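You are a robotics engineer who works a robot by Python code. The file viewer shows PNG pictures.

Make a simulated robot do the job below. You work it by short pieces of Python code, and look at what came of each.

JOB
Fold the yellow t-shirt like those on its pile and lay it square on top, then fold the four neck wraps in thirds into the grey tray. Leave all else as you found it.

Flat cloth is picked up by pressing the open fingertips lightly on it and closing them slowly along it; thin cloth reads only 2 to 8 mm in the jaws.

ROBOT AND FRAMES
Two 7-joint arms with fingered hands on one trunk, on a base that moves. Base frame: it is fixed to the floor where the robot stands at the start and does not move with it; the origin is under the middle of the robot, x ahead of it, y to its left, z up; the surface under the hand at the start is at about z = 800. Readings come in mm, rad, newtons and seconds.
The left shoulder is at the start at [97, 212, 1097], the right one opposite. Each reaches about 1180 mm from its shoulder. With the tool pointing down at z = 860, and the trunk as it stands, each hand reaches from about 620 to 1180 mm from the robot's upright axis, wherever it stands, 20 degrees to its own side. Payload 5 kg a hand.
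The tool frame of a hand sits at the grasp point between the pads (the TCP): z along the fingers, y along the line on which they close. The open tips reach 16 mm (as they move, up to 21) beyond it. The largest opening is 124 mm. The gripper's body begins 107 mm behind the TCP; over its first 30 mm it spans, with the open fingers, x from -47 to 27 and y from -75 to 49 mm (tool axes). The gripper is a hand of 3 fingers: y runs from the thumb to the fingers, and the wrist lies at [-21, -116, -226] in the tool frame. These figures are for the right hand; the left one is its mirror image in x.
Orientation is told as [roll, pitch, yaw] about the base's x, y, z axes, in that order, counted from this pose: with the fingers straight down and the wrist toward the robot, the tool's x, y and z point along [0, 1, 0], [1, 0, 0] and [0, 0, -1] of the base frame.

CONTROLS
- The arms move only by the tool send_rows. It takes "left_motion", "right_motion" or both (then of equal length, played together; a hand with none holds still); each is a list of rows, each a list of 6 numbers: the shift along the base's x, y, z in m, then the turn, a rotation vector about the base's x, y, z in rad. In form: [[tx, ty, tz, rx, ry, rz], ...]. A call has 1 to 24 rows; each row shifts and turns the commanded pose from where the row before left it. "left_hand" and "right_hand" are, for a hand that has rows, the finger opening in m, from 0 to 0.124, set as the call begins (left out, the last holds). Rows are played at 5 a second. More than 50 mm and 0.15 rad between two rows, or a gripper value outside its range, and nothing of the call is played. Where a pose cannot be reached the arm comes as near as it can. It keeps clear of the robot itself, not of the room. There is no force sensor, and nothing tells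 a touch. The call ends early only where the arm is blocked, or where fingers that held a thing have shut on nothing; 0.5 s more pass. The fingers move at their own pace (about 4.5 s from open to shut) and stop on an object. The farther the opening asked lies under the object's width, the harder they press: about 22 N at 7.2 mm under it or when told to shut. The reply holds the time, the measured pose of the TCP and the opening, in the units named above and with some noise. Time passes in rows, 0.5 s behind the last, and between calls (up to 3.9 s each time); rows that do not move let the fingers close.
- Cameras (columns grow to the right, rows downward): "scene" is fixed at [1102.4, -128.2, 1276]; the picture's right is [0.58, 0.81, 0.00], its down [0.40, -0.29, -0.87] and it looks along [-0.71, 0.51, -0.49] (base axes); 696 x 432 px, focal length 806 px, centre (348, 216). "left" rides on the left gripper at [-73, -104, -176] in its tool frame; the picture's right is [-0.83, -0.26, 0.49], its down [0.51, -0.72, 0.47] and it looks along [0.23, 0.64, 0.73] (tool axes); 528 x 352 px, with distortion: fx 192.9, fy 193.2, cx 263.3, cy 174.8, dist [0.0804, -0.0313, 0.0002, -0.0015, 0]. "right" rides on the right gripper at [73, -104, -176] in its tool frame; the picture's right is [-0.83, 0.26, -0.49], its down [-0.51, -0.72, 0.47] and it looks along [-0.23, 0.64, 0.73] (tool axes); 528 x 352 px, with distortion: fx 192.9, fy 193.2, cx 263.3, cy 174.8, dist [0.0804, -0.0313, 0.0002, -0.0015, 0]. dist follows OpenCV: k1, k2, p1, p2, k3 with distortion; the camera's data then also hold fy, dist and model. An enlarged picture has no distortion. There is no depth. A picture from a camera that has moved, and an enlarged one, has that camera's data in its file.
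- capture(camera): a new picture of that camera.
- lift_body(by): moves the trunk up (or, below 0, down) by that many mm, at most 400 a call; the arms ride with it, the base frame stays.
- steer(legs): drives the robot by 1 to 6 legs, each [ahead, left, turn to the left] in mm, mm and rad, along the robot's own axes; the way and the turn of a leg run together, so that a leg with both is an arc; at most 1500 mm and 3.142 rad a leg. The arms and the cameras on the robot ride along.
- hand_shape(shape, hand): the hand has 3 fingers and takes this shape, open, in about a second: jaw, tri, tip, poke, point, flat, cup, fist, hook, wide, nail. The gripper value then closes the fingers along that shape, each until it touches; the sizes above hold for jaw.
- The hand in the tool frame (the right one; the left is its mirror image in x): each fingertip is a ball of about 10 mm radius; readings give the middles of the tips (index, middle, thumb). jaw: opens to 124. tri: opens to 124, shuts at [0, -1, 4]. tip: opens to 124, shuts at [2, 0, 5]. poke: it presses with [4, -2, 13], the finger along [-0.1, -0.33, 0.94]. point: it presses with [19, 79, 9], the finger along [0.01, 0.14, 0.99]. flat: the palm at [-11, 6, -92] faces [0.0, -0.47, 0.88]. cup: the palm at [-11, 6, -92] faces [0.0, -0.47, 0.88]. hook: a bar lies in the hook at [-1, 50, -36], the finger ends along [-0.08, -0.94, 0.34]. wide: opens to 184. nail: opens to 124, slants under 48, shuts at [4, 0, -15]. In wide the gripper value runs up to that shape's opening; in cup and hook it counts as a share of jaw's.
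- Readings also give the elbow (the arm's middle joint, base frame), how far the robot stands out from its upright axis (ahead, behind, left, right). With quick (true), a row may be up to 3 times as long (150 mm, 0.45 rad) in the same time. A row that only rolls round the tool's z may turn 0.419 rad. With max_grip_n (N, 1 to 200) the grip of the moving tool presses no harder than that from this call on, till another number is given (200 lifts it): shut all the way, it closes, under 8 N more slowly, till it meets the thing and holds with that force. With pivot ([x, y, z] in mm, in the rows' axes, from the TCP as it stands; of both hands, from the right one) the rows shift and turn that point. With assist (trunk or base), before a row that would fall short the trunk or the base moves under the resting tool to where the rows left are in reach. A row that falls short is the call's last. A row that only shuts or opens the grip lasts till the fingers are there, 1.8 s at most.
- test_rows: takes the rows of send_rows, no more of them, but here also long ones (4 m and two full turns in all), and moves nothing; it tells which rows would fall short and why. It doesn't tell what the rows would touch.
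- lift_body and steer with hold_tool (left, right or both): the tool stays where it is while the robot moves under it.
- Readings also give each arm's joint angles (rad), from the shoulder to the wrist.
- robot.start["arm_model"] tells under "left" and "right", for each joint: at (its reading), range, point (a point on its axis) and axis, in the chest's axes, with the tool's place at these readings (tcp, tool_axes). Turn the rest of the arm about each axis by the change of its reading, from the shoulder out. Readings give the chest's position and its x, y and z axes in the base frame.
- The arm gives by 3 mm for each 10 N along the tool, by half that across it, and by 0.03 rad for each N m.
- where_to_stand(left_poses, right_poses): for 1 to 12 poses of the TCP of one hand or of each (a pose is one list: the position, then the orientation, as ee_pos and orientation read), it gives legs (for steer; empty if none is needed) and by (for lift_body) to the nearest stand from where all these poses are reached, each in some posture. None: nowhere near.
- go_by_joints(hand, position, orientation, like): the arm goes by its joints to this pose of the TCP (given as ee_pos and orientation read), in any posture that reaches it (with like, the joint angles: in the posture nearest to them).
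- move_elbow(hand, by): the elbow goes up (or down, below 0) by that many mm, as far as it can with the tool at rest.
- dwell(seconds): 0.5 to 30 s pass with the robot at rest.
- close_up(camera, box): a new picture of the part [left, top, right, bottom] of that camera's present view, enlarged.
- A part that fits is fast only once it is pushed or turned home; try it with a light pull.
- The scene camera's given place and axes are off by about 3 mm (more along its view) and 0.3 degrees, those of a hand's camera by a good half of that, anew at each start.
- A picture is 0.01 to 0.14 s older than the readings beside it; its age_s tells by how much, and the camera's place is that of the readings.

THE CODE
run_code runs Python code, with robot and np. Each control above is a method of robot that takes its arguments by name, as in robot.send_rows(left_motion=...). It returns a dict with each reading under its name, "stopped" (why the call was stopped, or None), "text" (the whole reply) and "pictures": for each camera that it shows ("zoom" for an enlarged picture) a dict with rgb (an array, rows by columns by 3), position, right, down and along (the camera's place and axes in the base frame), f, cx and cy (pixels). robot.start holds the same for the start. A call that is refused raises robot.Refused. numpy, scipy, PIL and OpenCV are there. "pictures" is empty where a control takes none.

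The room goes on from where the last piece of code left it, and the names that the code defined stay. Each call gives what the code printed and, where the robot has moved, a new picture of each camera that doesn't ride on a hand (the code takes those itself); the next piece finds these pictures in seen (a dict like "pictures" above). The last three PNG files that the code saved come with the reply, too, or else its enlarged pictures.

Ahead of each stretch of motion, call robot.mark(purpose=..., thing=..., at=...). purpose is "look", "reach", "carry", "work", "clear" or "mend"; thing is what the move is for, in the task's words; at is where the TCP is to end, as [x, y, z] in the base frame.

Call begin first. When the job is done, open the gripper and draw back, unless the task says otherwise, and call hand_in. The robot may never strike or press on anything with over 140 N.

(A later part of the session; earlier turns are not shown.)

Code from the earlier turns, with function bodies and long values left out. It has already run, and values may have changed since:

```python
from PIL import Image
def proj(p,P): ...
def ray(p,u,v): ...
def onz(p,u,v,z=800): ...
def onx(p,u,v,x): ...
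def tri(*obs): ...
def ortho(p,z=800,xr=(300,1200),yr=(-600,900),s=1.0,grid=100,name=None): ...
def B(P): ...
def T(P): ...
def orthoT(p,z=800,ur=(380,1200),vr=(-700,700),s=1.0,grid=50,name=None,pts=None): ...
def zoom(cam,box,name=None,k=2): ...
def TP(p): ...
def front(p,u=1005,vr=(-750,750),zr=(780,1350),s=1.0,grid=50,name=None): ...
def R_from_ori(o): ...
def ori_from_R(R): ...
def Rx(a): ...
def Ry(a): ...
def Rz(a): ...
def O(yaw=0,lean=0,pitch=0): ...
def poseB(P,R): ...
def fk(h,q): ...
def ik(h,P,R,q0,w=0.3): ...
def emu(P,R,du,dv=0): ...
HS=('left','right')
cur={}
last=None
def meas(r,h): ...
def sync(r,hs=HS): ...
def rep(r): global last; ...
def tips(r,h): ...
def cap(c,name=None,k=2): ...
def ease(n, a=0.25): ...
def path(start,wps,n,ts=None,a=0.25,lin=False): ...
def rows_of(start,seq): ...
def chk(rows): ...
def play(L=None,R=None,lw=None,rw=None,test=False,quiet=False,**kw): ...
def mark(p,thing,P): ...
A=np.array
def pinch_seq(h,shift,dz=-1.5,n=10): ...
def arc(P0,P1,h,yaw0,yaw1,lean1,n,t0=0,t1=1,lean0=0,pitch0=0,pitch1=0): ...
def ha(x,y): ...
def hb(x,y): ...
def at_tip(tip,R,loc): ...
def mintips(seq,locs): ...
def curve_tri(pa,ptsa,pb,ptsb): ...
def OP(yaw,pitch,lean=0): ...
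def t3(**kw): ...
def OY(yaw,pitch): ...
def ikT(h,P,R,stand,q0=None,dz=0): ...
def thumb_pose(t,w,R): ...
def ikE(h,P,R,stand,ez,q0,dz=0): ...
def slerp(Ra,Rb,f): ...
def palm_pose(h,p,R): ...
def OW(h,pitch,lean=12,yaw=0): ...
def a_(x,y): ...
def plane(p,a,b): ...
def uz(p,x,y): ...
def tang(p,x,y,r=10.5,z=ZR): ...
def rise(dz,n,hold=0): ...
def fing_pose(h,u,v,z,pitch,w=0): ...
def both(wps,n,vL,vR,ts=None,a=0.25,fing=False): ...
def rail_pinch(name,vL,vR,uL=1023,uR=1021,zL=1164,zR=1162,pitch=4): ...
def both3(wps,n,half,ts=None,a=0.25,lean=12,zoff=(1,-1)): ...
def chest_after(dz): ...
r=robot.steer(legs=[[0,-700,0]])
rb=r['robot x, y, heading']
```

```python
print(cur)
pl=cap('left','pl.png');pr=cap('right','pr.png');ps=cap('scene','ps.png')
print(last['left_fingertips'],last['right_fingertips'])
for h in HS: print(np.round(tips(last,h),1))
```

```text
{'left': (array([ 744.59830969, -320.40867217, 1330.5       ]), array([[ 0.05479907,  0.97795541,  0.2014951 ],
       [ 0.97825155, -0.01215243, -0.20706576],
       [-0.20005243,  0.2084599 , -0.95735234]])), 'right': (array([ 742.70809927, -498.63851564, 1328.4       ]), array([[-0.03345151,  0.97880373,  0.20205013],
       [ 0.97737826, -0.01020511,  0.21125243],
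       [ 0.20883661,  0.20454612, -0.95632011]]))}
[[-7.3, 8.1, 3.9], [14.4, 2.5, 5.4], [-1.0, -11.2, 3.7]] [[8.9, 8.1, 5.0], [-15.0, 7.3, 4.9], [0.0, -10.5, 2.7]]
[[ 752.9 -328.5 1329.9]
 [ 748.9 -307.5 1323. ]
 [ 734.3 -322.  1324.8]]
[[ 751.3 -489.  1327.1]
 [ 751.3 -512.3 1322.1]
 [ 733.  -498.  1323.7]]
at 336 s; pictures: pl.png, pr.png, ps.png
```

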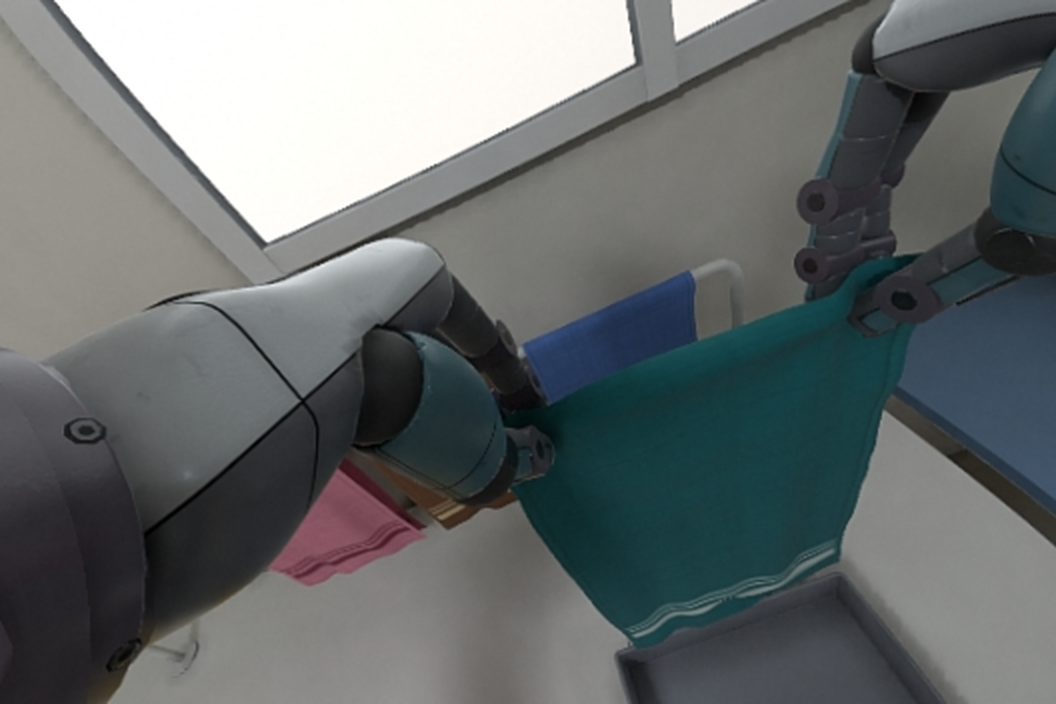

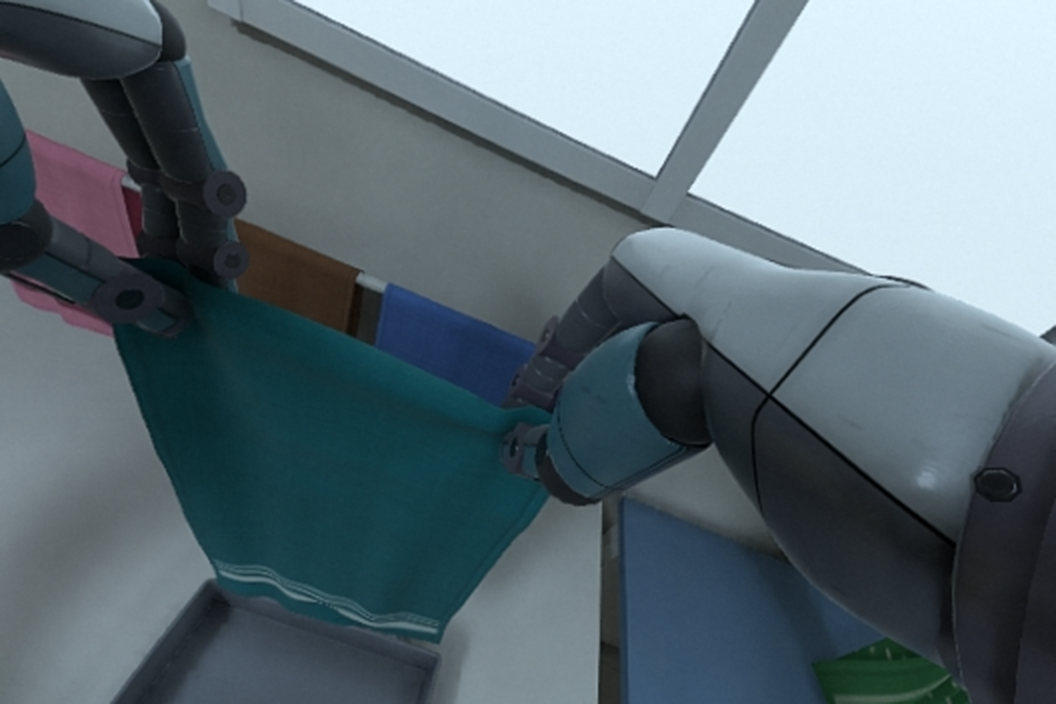

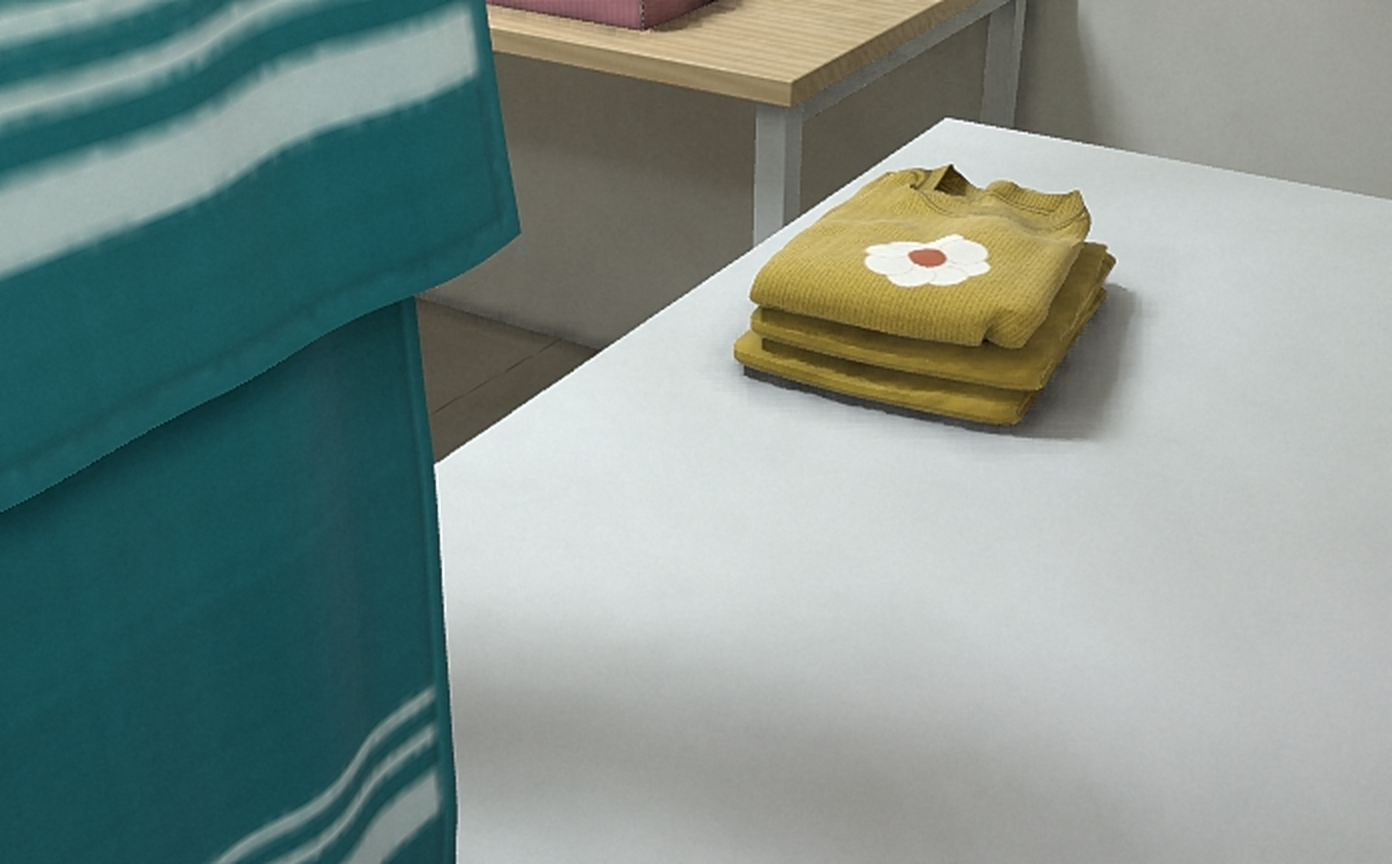

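```python
print('hem L',t3(pl=(636,648),pr=(218,586)),'hem R',t3(pl=(841,562),pr=(440,644)))
print('tray far L',t3(pl=(617,655),pr=(210,580)),'R',t3(pl=(843,573),pr=(440,655)))
print('ortho tray', [np.round(T(onz(pl,x/2,y/2,869))) for x,y in [(617,655),(843,573)]],[np.round(T(onz(pr,x/2,y/2,869))) for x,y in [(210,580),(440,655)]])
vc=-402
sL,sR=both3([(690,vc,1250,10),(660,vc,1196,8),(567,vc,1103,4),(474,vc,1012,0)],24,89,lean=9)
t=play(sL,sR,test=True)
```

```text
hem L (array([ 727., -301.,  957.]), [3.0, 3.0]) hem R (array([ 741., -539.,  946.]), [0.2, 0.2])
tray far L (array([ 744., -270.,  891.]), [2.2, 2.2]) R (array([ 744., -550.,  894.]), [0.1, 0.1])
ortho tray [array([ 752., -267.,  869.]), array([ 750., -558.,  869.])] [array([ 747., -263.,  869.]), array([ 749., -553.,  869.])]
{'left': (np.float64(21.7), np.float64(0.014)), 'right': (np.float64(21.6), np.float64(0.014))}
every row is in reach
left fingertips at the last pose, as now bent (base frame): [[569.0, -107.0, 1011.0], [556.0, -88.0, 1006.0], [549.0, -108.0, 1010.0]]
right fingertips at the last pose, as now bent (base frame): [[632.0, -254.0, 1008.0], [640.0, -276.0, 1004.0], [619.0, -269.0, 1008.0]]
at 336 s; pictures: scene
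```

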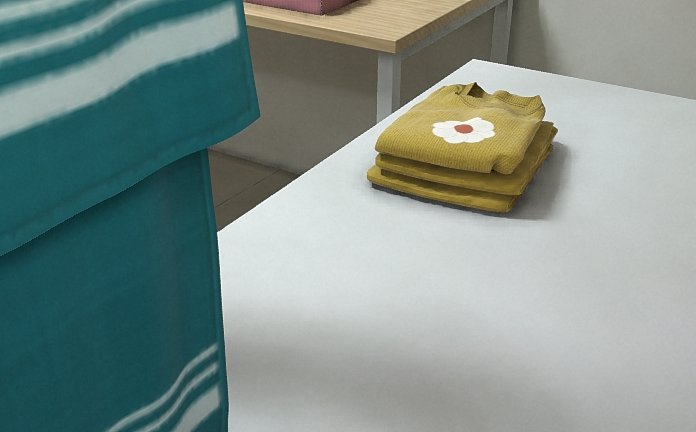

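```python
vc=-399
mark('carry','teal neck wrap: lay its first third into the grey tray',A([474,vc+89,1012]))
sL,sR=both3([(688,vc,1255,10),(662,vc,1198,8),(567,vc,1104,4),(476,vc,1012,0)],30,89,lean=9,a=0.2)
r=play(sL,sR)
pl=cap('left','pl.png');pr=cap('right','pr.png')
```

```text
t 343.1 stopped: None
  left [ 475.9 -309.  1012.7] err [-0.1  1.  -0.3] [ 0.2  0.1 -0.1] w 0.0 elb [ 356.  186. 1170.] q [ 2.39  0.9  -1.36  2.5   1.28 -1.58  1.65]
  right [ 476.  -487.  1011.3] err [-0.   1.   0.3] [-0.   0.4  0.2] w 0.0 elb [ 347. -950. 1057.] q [ 2.    0.91 -0.93  2.51  1.24 -1.77  1.47]
at 344 s; pictures: scene, pl.png, pr.png
```

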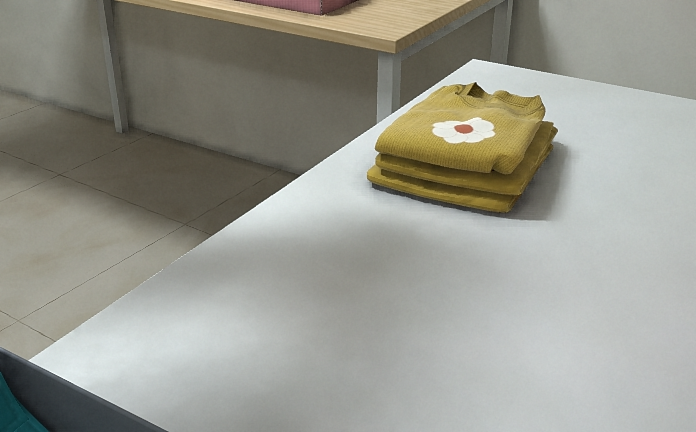

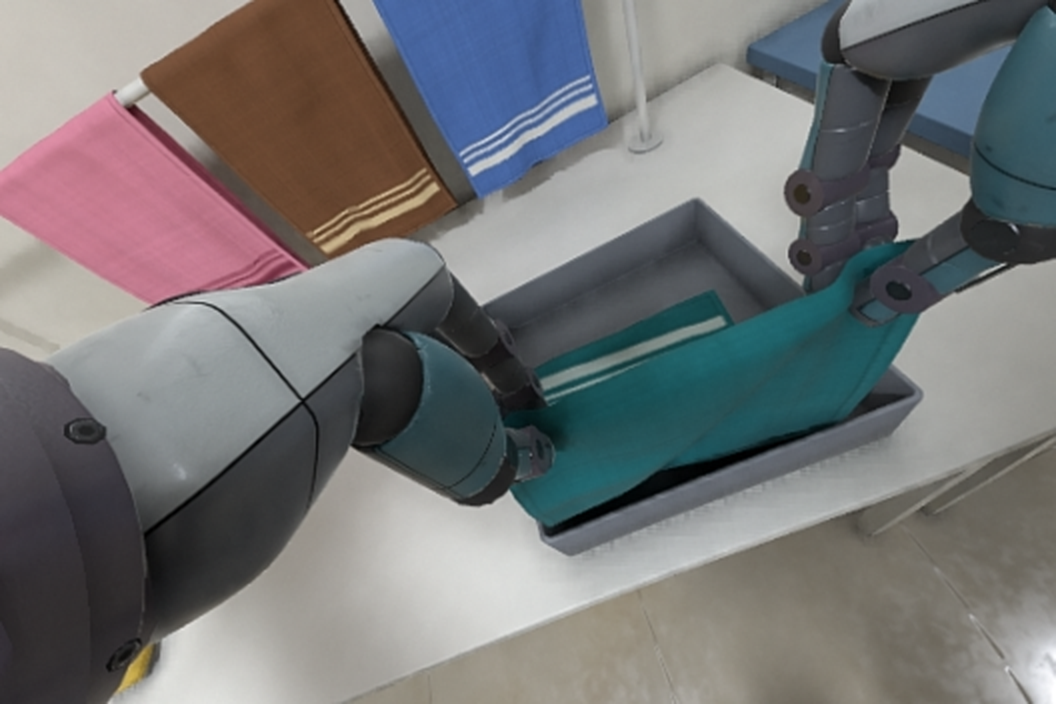

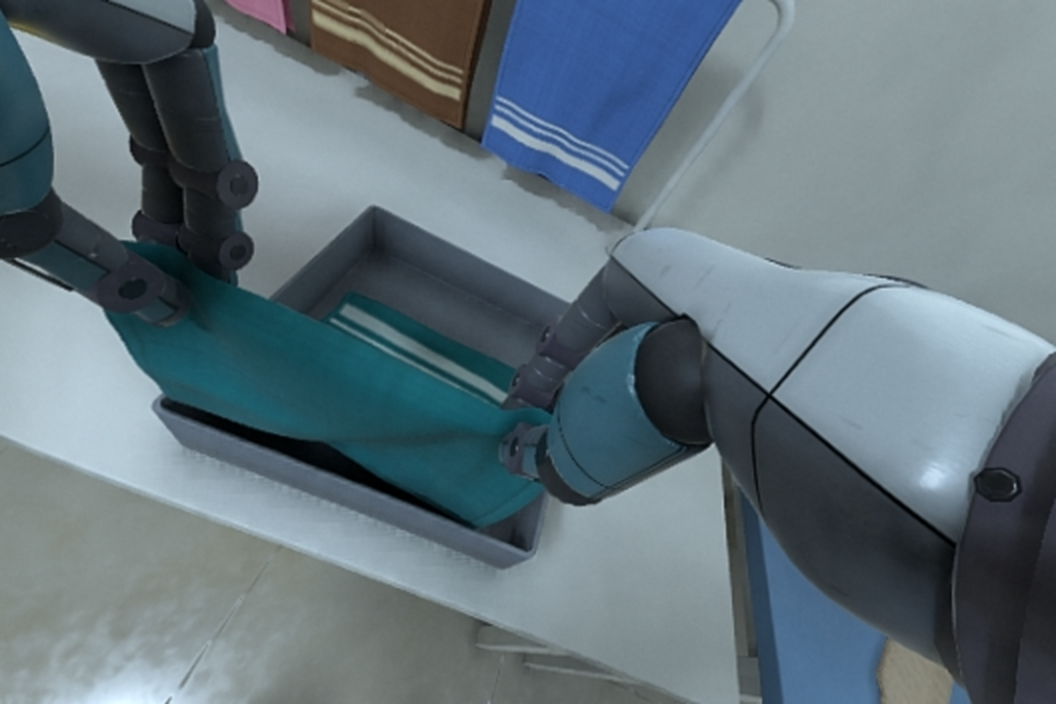

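```python
f=lambda p,x,y,z:np.round(T(onz(p,x/2,y/2,z)))
print('hem R',f(pl,714,290,806),'hem L',f(pr,350,292,806), 'hem pts',f(pl,535,368,806),f(pr,515,368,806))
print('tray pl',[f(pl,x,y,869) for x,y in [(697,198),(922,391),(541,538)]])
print('tray pr',[f(pr,x,y,869) for x,y in [(373,205),(153,403),(532,560)]])
print(t3(pl=(922,391),pr=(532,560)),t3(pl=(541,538),pr=(153,403)))
z1=zoom('left',[240,130,480,290],'z1.png');z2=zoom('right',[60,130,300,290],'z2.png')
z3=zoom('scene',[0,312,180,432],'z3.png')
```

```text
hem R [ 658. -527.  806.] hem L [ 661. -279.  806.] hem pts [ 667. -296.  806.] [ 664. -495.  806.]
tray pl [array([ 744., -556.,  869.]), array([ 457., -555.,  869.]), array([ 461., -261.,  869.])]
tray pr [array([ 745., -259.,  869.]), array([ 456., -257.,  869.]), array([ 452., -554.,  869.])]
(array([ 454., -553.,  873.]), [2.2, 2.2]) (array([ 453., -267.,  888.]), [2.3, 2.3])
at 350 s; pictures: z1.png, z2.png, z3.png
```

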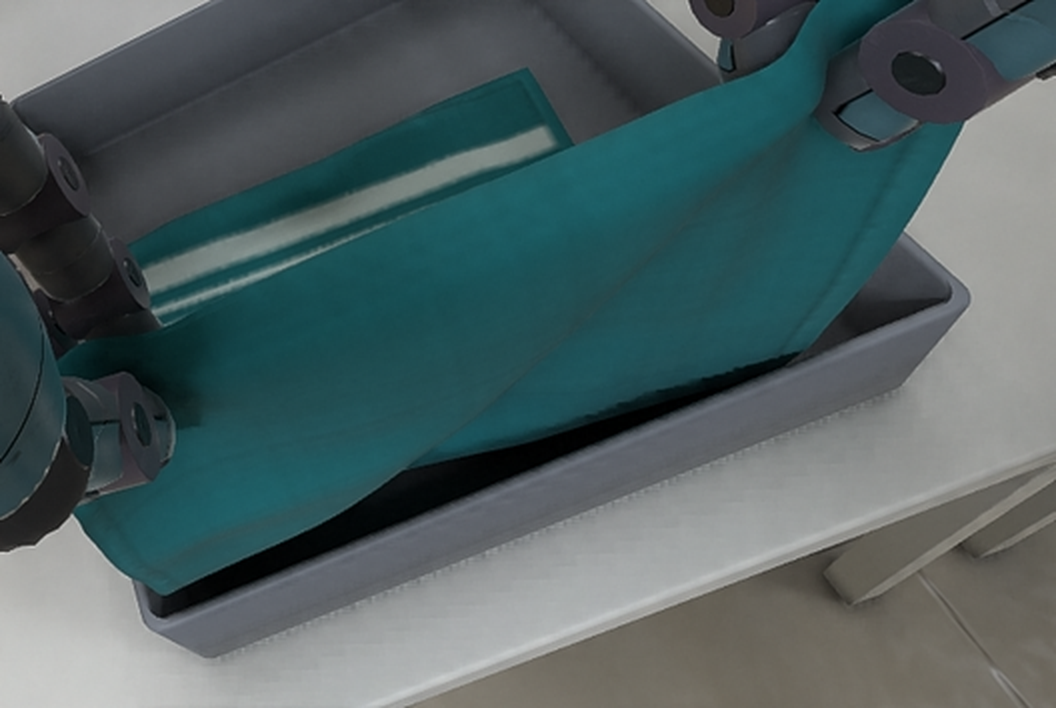

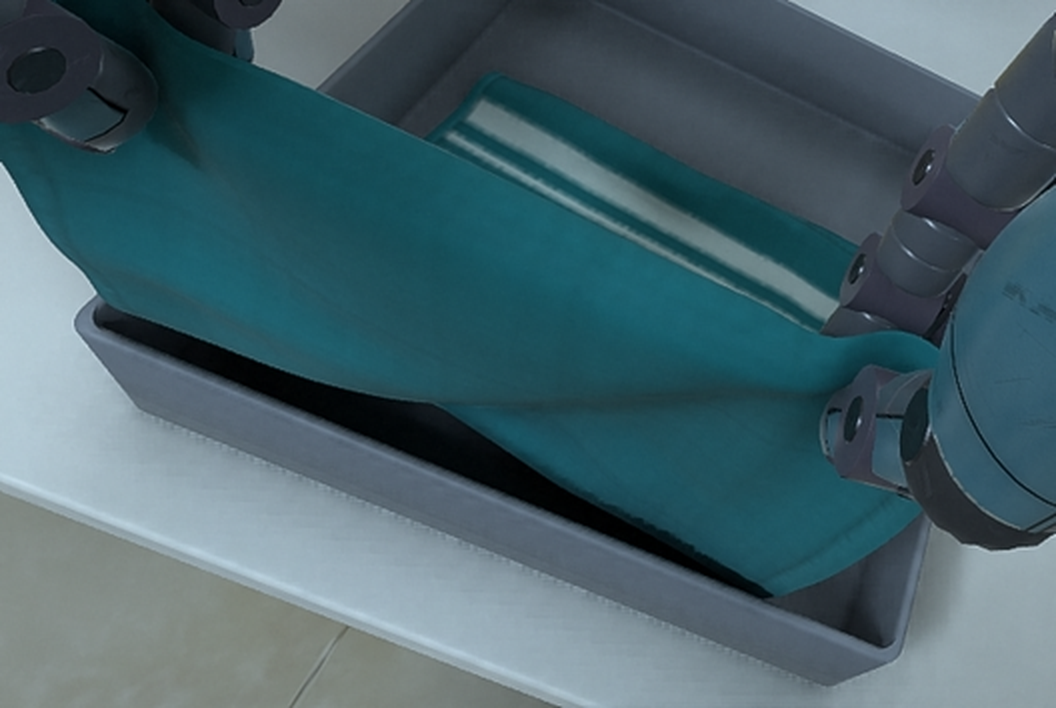

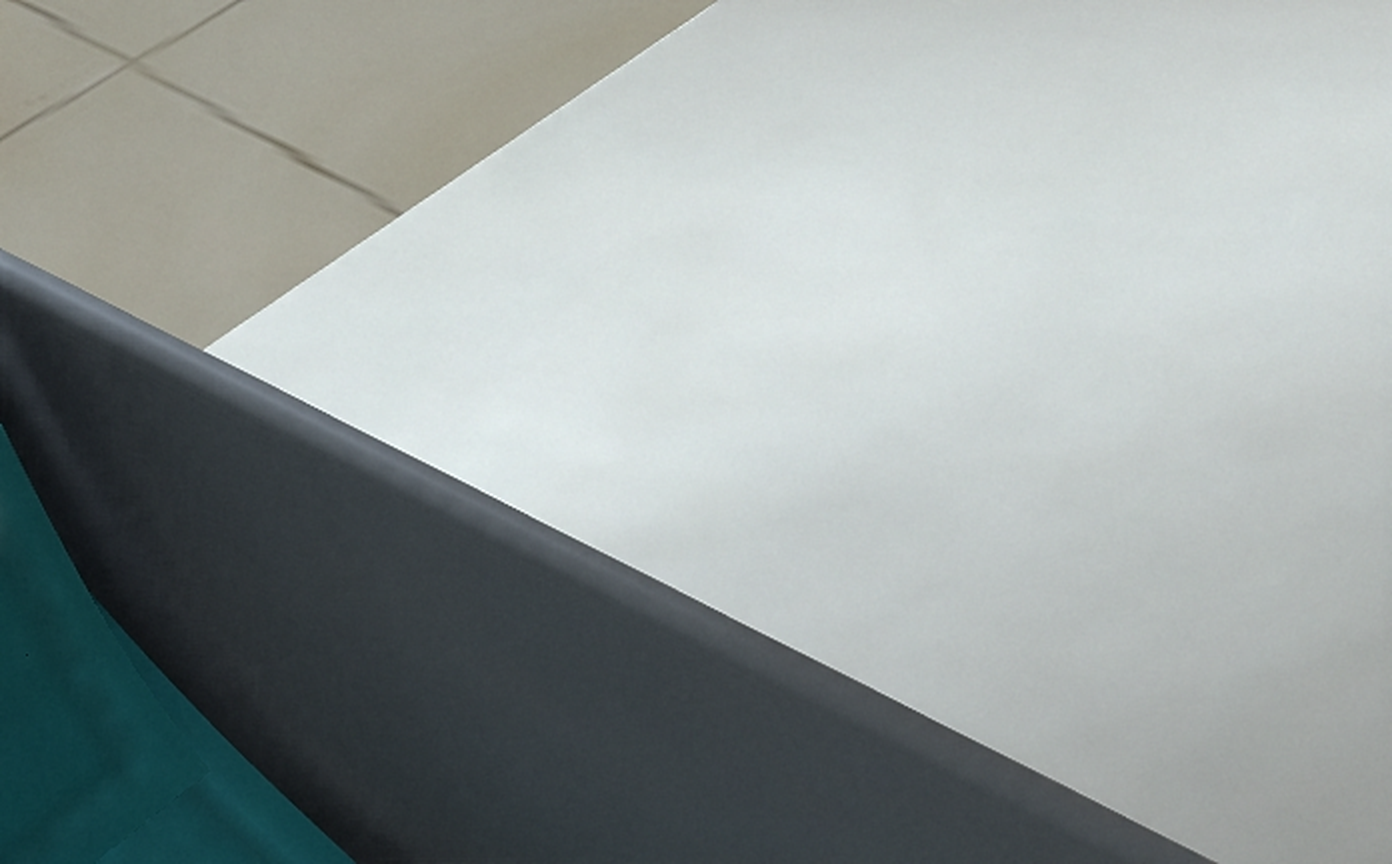

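```python
vc=-401
sL,sR=both3([(494,vc,995,-2),(560,vc,938,-9),(625,vc,872,-17),(663,vc,828,-22)],20,89,lean=9,a=0.2)
t=play(sL,sR,test=True)
if 'every row' in t['text']:
    mark('work','teal neck wrap: fold it in thirds into the grey tray',A([663,vc+89,828]))
    r=play(sL,sR)
    pl=cap('left','pl.png');pr=cap('right','pr.png')
```

```text
{'left': (np.float64(15.4), np.float64(0.023)), 'right': (np.float64(15.4), np.float64(0.023))}
every row is in reach
left fingertips at the last pose, as now bent (base frame): [[741.0, -33.0, 823.0], [727.0, -15.0, 821.0], [722.0, -33.0, 830.0]]
right fingertips at the last pose, as now bent (base frame): [[803.0, -180.0, 821.0], [810.0, -203.0, 818.0], [792.0, -195.0, 828.0]]
t 358.7 stopped: None
  left [ 663.1 -311.9  828.6] err [ 0.1  0.1 -0.4] [-0.2  0.   0.2] w 0.0 elb [ 415.  128. 1075.] q [ 2.12  0.74 -1.53  1.86  1.33 -1.35  1.23]
  right [ 663.  -489.6  826.8] err [ 0.   0.4 -0.2] [-0.2 -0.3  0.2] w 0.0 elb [ 382. -893.  972.] q [ 1.8   0.75 -1.12  1.87  1.18 -1.57  1.08]
at 360 s; pictures: scene, pl.png, pr.png
```

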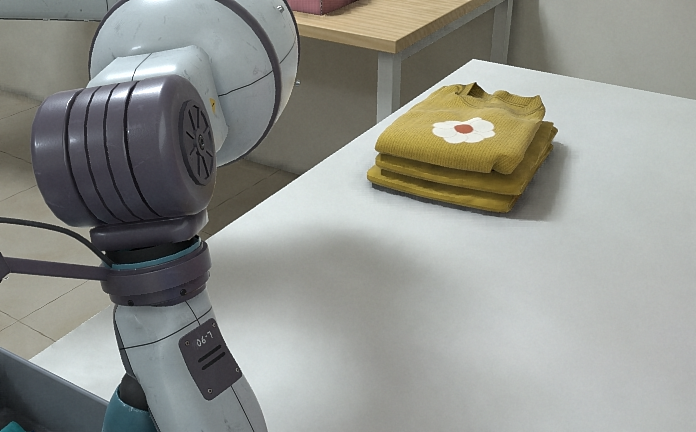

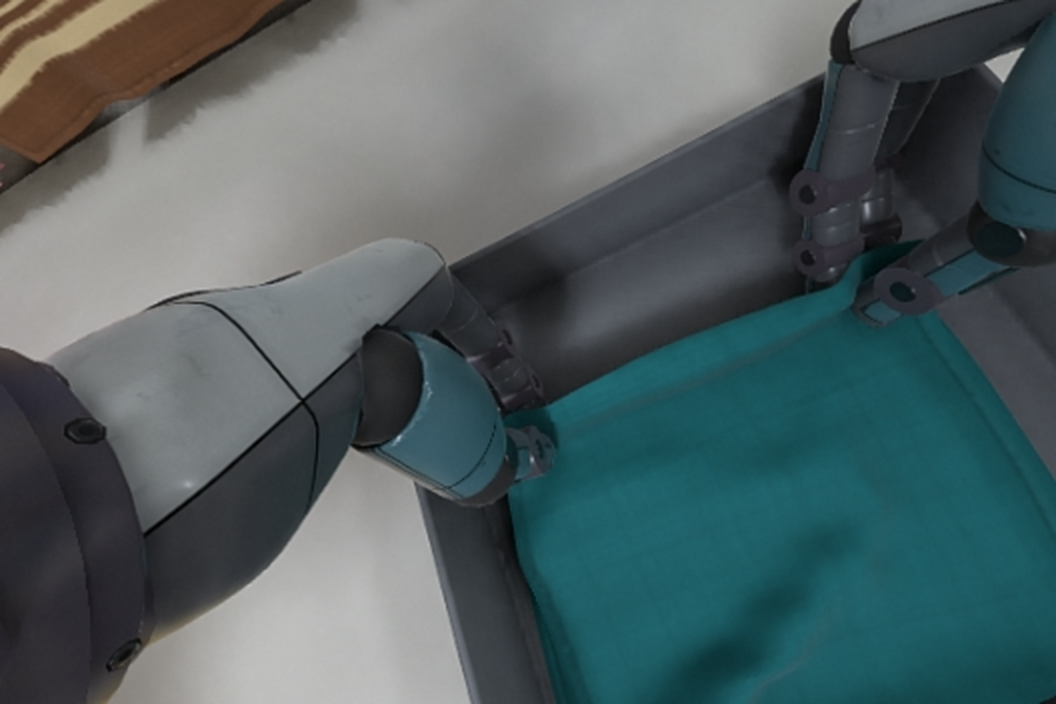

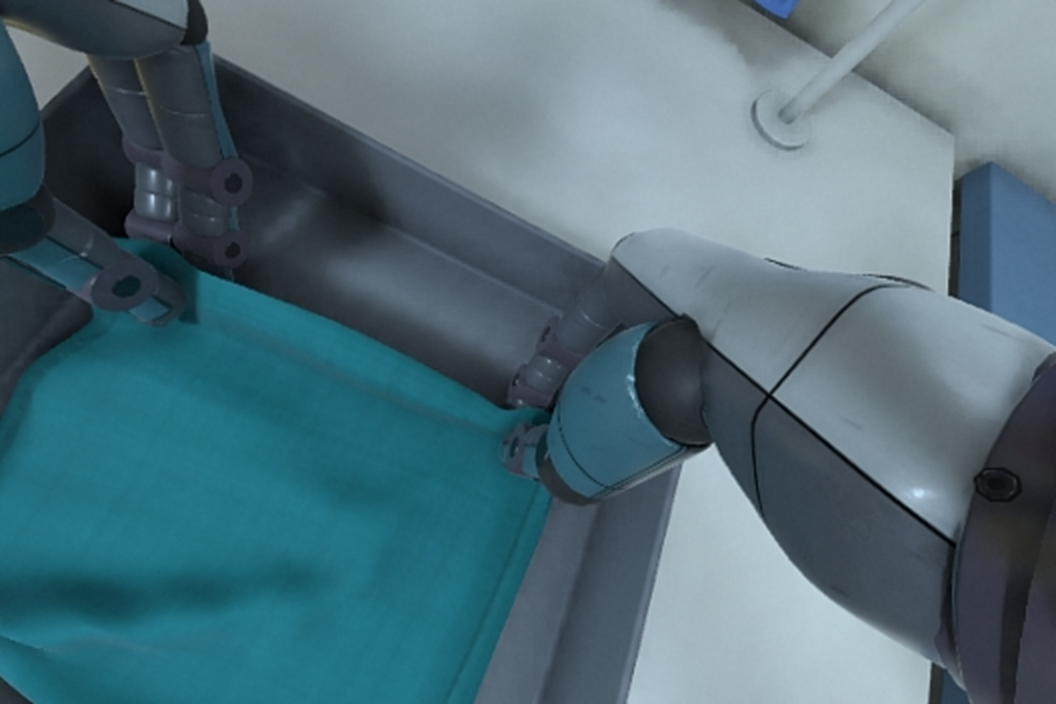

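```python
z1=zoom('left',[340,60,528,220],'z1.png');z2=zoom('right',[0,60,200,220],'z2.png')
Image.fromarray(np.hstack([orthoT(pl,812,(430,780),(-590,-220),2.0),orthoT(pr,812,(430,780),(-590,-220),2.0)])).save('o.png')
for h in HS: print(np.round(tips(last,h),1))
```

```text
[[ 669.6 -319.7  823.1]
 [ 662.5 -298.5  820.6]
 [ 651.4 -313.5  829.6]]
[[ 669.2 -480.   820.5]
 [ 666.7 -503.7  818.5]
 [ 652.3 -489.2  828.2]]
at 365 s; pictures: z1.png, z2.png, o.png
```

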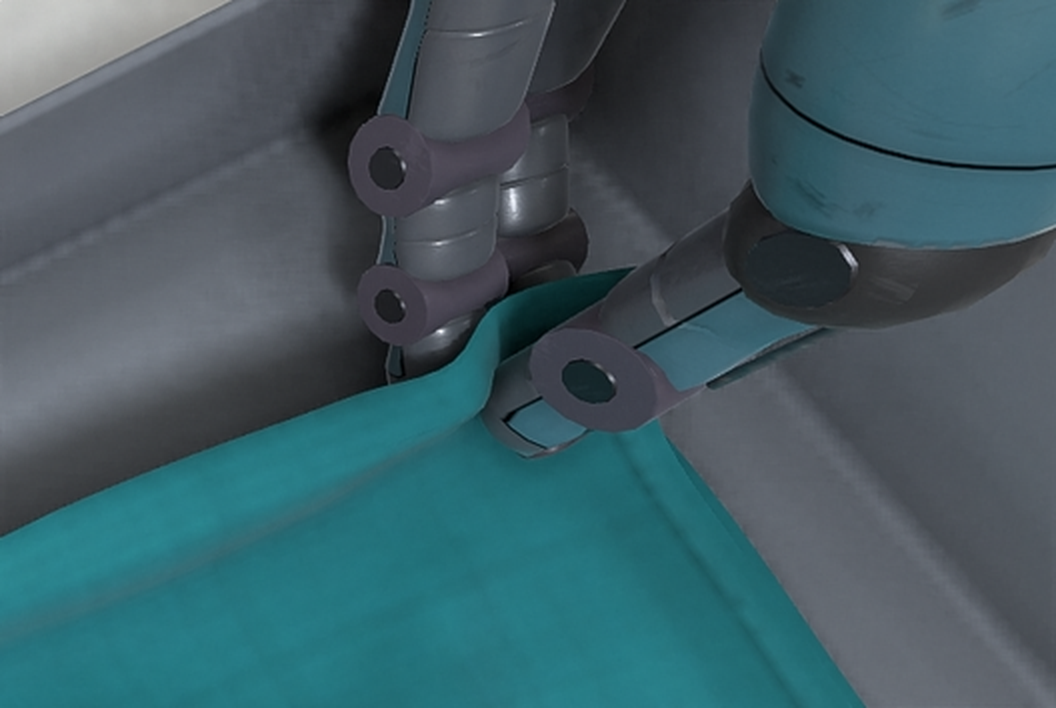

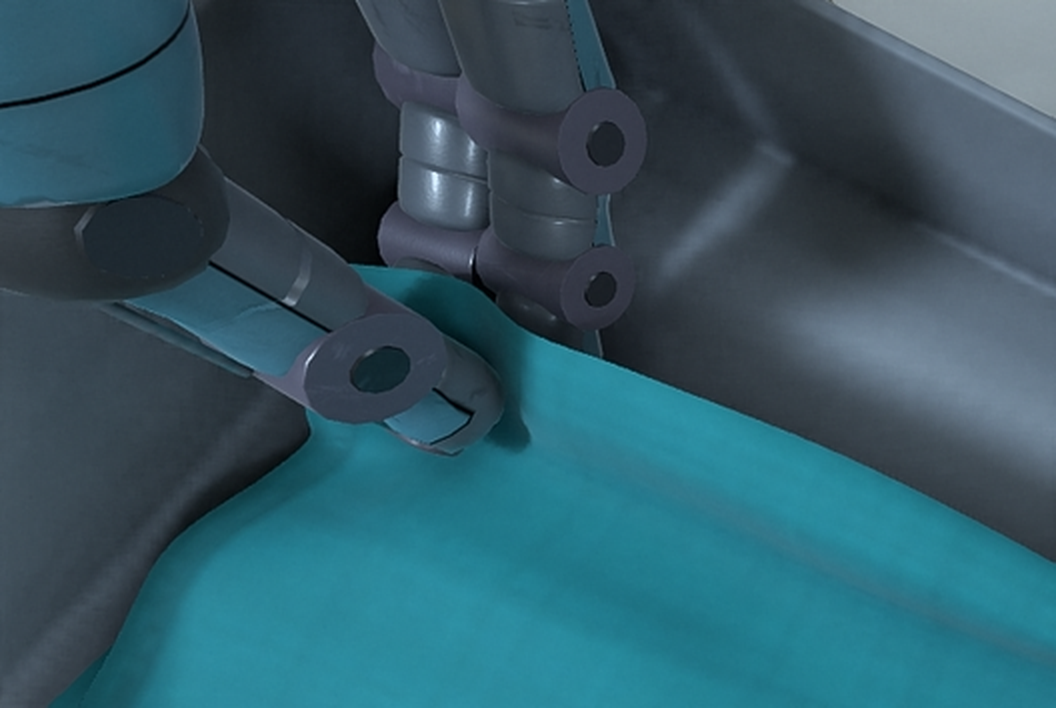

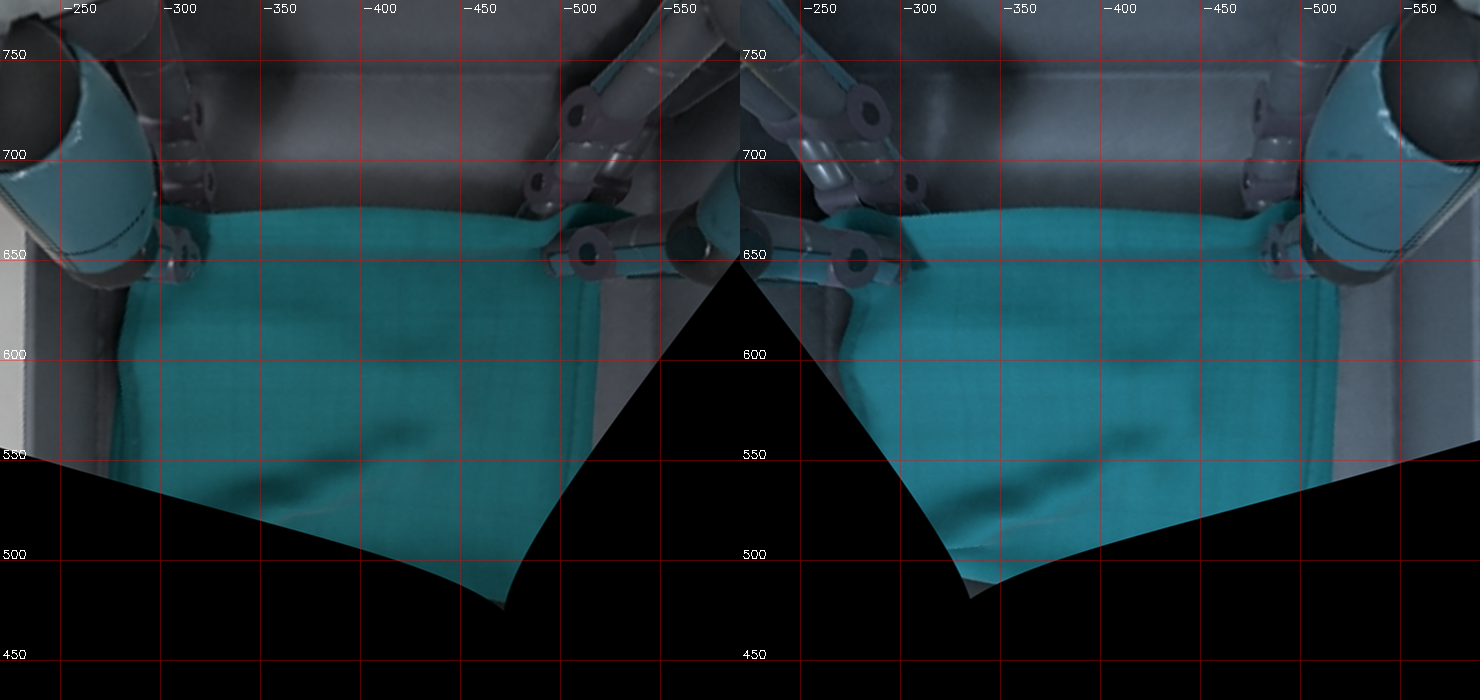

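```python
print(t3(pl=(502,333),pr=(232,183)),t3(pl=(533,385),pr=(231,250)),t3(pl=(440,262),pr=(196,20)))
print(t3(pl=(805,192),pr=(545,335)),t3(pl=(808,257),pr=(517,390)),t3(pl=(843,30),pr=(615,258)))
```

```text
(array([ 701., -327.,  872.]), [1.4, 1.4]) (array([ 679., -328.,  849.]), [0.4, 0.4]) (array([ 723., -323.,  918.]), [2.2, 2.2])
(array([ 702., -471.,  867.]), [0.0, 0.0]) (array([ 680., -473.,  839.]), [2.1, 2.1]) (array([ 727., -477.,  914.]), [2.0, 2.0])
at 365 s; pictures: none, as the robot has not moved
```

```python
sL,sR=both3([(673,vc,828,-24)],3,89,lean=9)
r=play(sL,sR,quiet=True)
if not r['stopped']:
    mark('clear','teal neck wrap: let go in the grey tray',A([700,vc+89,990]))
    sL,sR=both3([(676,vc,831,-22),(690,vc,835,-9),(693,vc,872,-9),(700,vc,990,-18)],20,89,ts=[4,9,12.5,20],lean=9,a=0.0)
    r=play(sL,sR,lw=32,rw=32)
    pl=cap('left','pl.png');pr=cap('right','pr.png')
    Image.fromarray(np.hstack([orthoT(pl,812,(430,780),(-590,-220),2.0),orthoT(pr,812,(430,780),(-590,-220),2.0)])).save('o.png')
```

```text
t 374.4 stopped: None
  left [ 699.8 -311.   991.3] err [-0.2  1.   0.3] [-0.1 -0.  -0. ] w 31.3 elb [ 425.  112. 1147.] q [ 2.31  0.7  -1.43  1.76  1.46 -1.49  1.15]
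  right [ 700.2 -488.7  989.3] err [0.2 1.3 0.3] [-0.2 -0.  -0.2] w 32.6 elb [ 421. -868. 1046.] q [ 2.02  0.68 -1.03  1.77  1.29 -1.73  1.04]
at 374 s; pictures: scene, pl.png, pr.png, o.png
```

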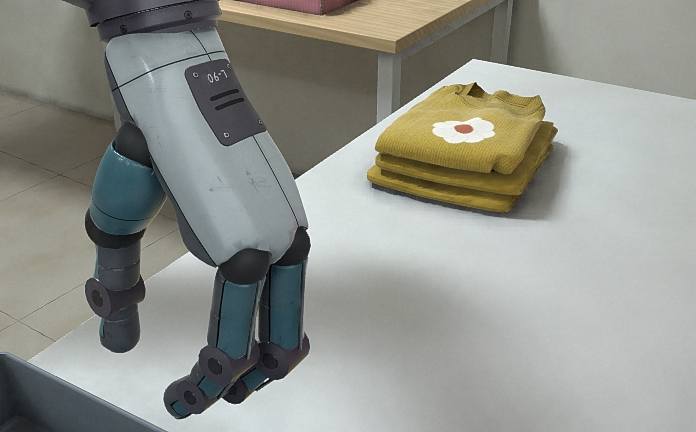

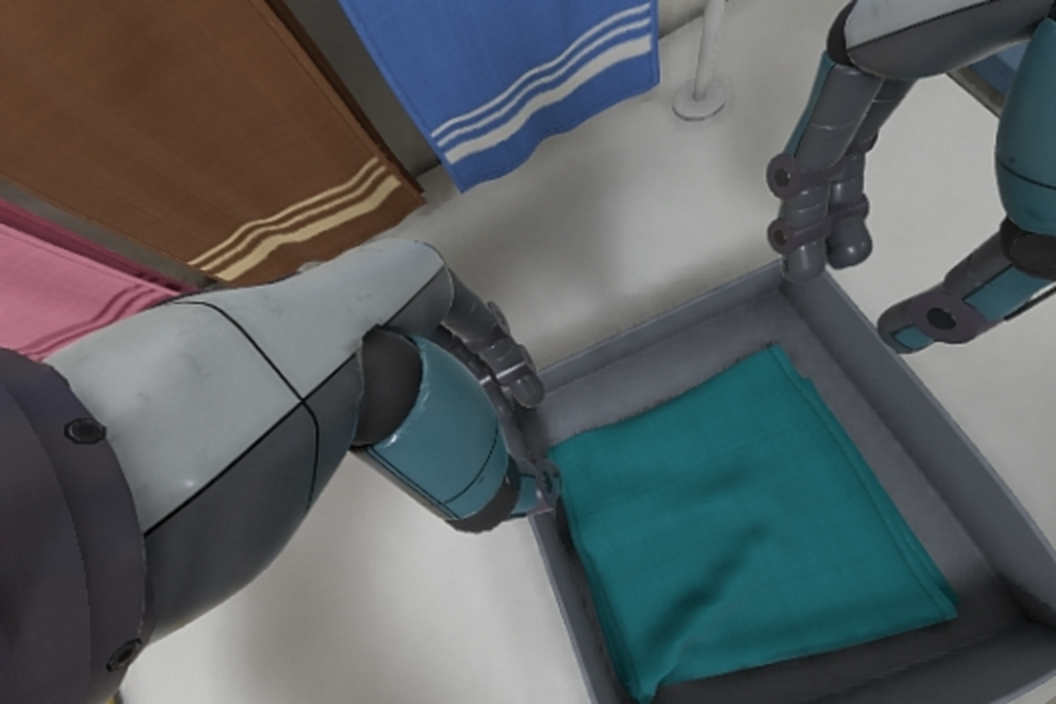

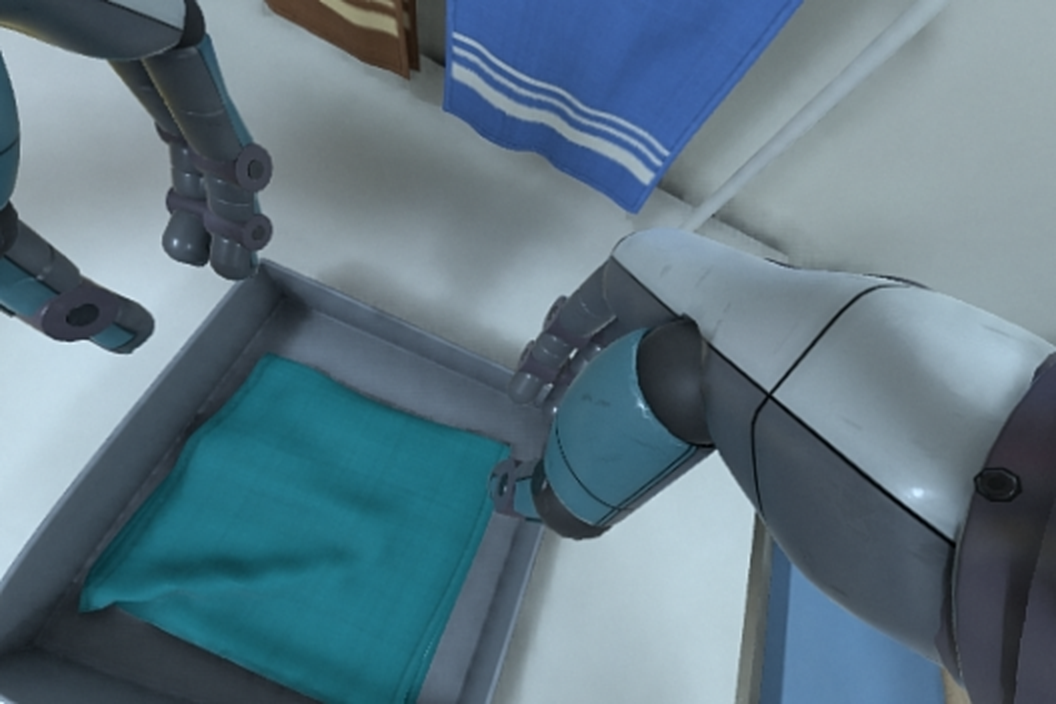

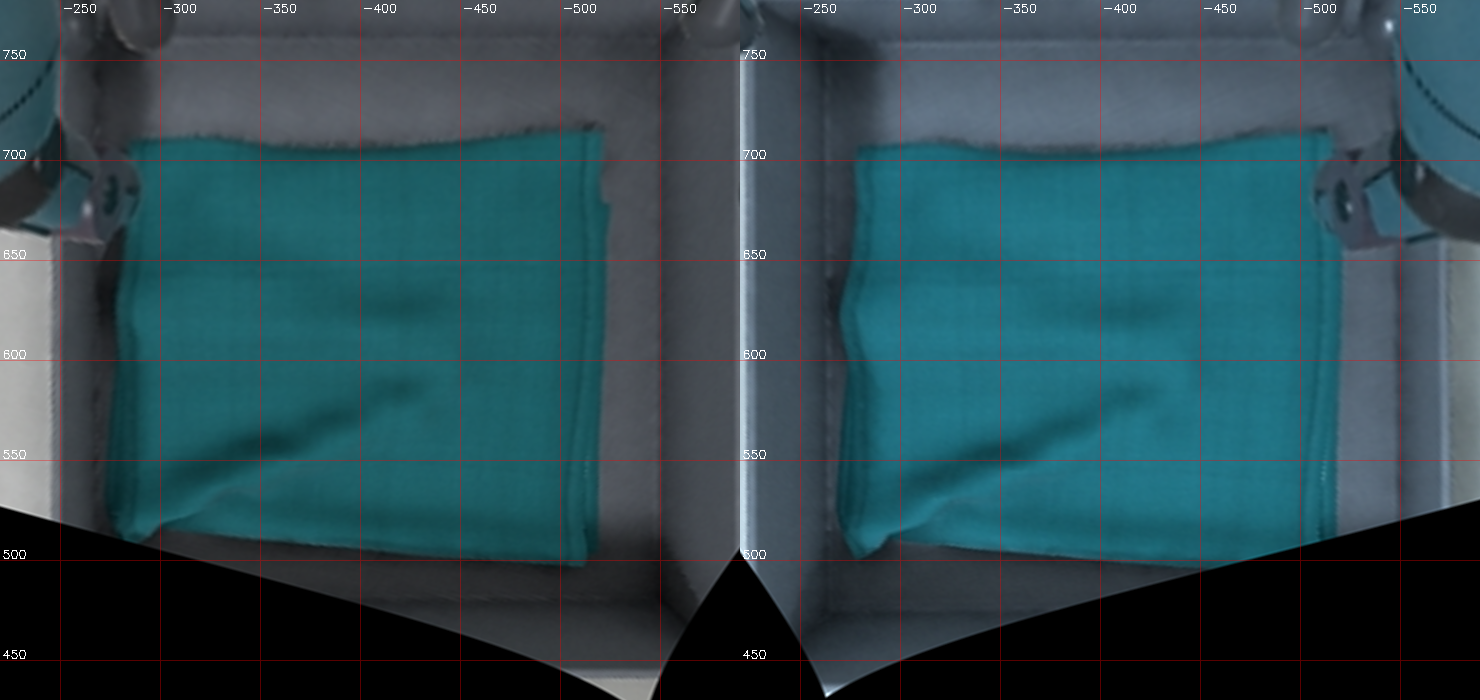

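```python
print(f(pr,262,259,869),f(pl,790,255,869),f(pl,760,268,869),f(pr,510,370,869),f(pl,560,362,869),f(pr,2,582,869),f(pl,1055,500,869),f(pl,590,700,869),f(pr,490,700,869))
print('post',f(pl,698,98,805))
z1=zoom('left',[250,150,528,352],'z1.png');z2=zoom('right',[0,150,278,352],'z2.png')
Image.fromarray(np.hstack([orthoT(pl,869,(430,800),(-590,-220),2.0),orthoT(pr,869,(430,800),(-590,-220),2.0)])).save('o.png')
```

```text
[ 764. -260.  869.] [ 767. -544.  869.] [ 767. -520.  869.] [ 767. -479.  869.] [ 766. -337.  869.] [ 523. -258.  869.] [ 555. -575.  869.] [ 542. -262.  869.] [ 548. -555.  869.]
post [1011. -608.  805.]
at 374 s; pictures: z1.png, z2.png, o.png
```

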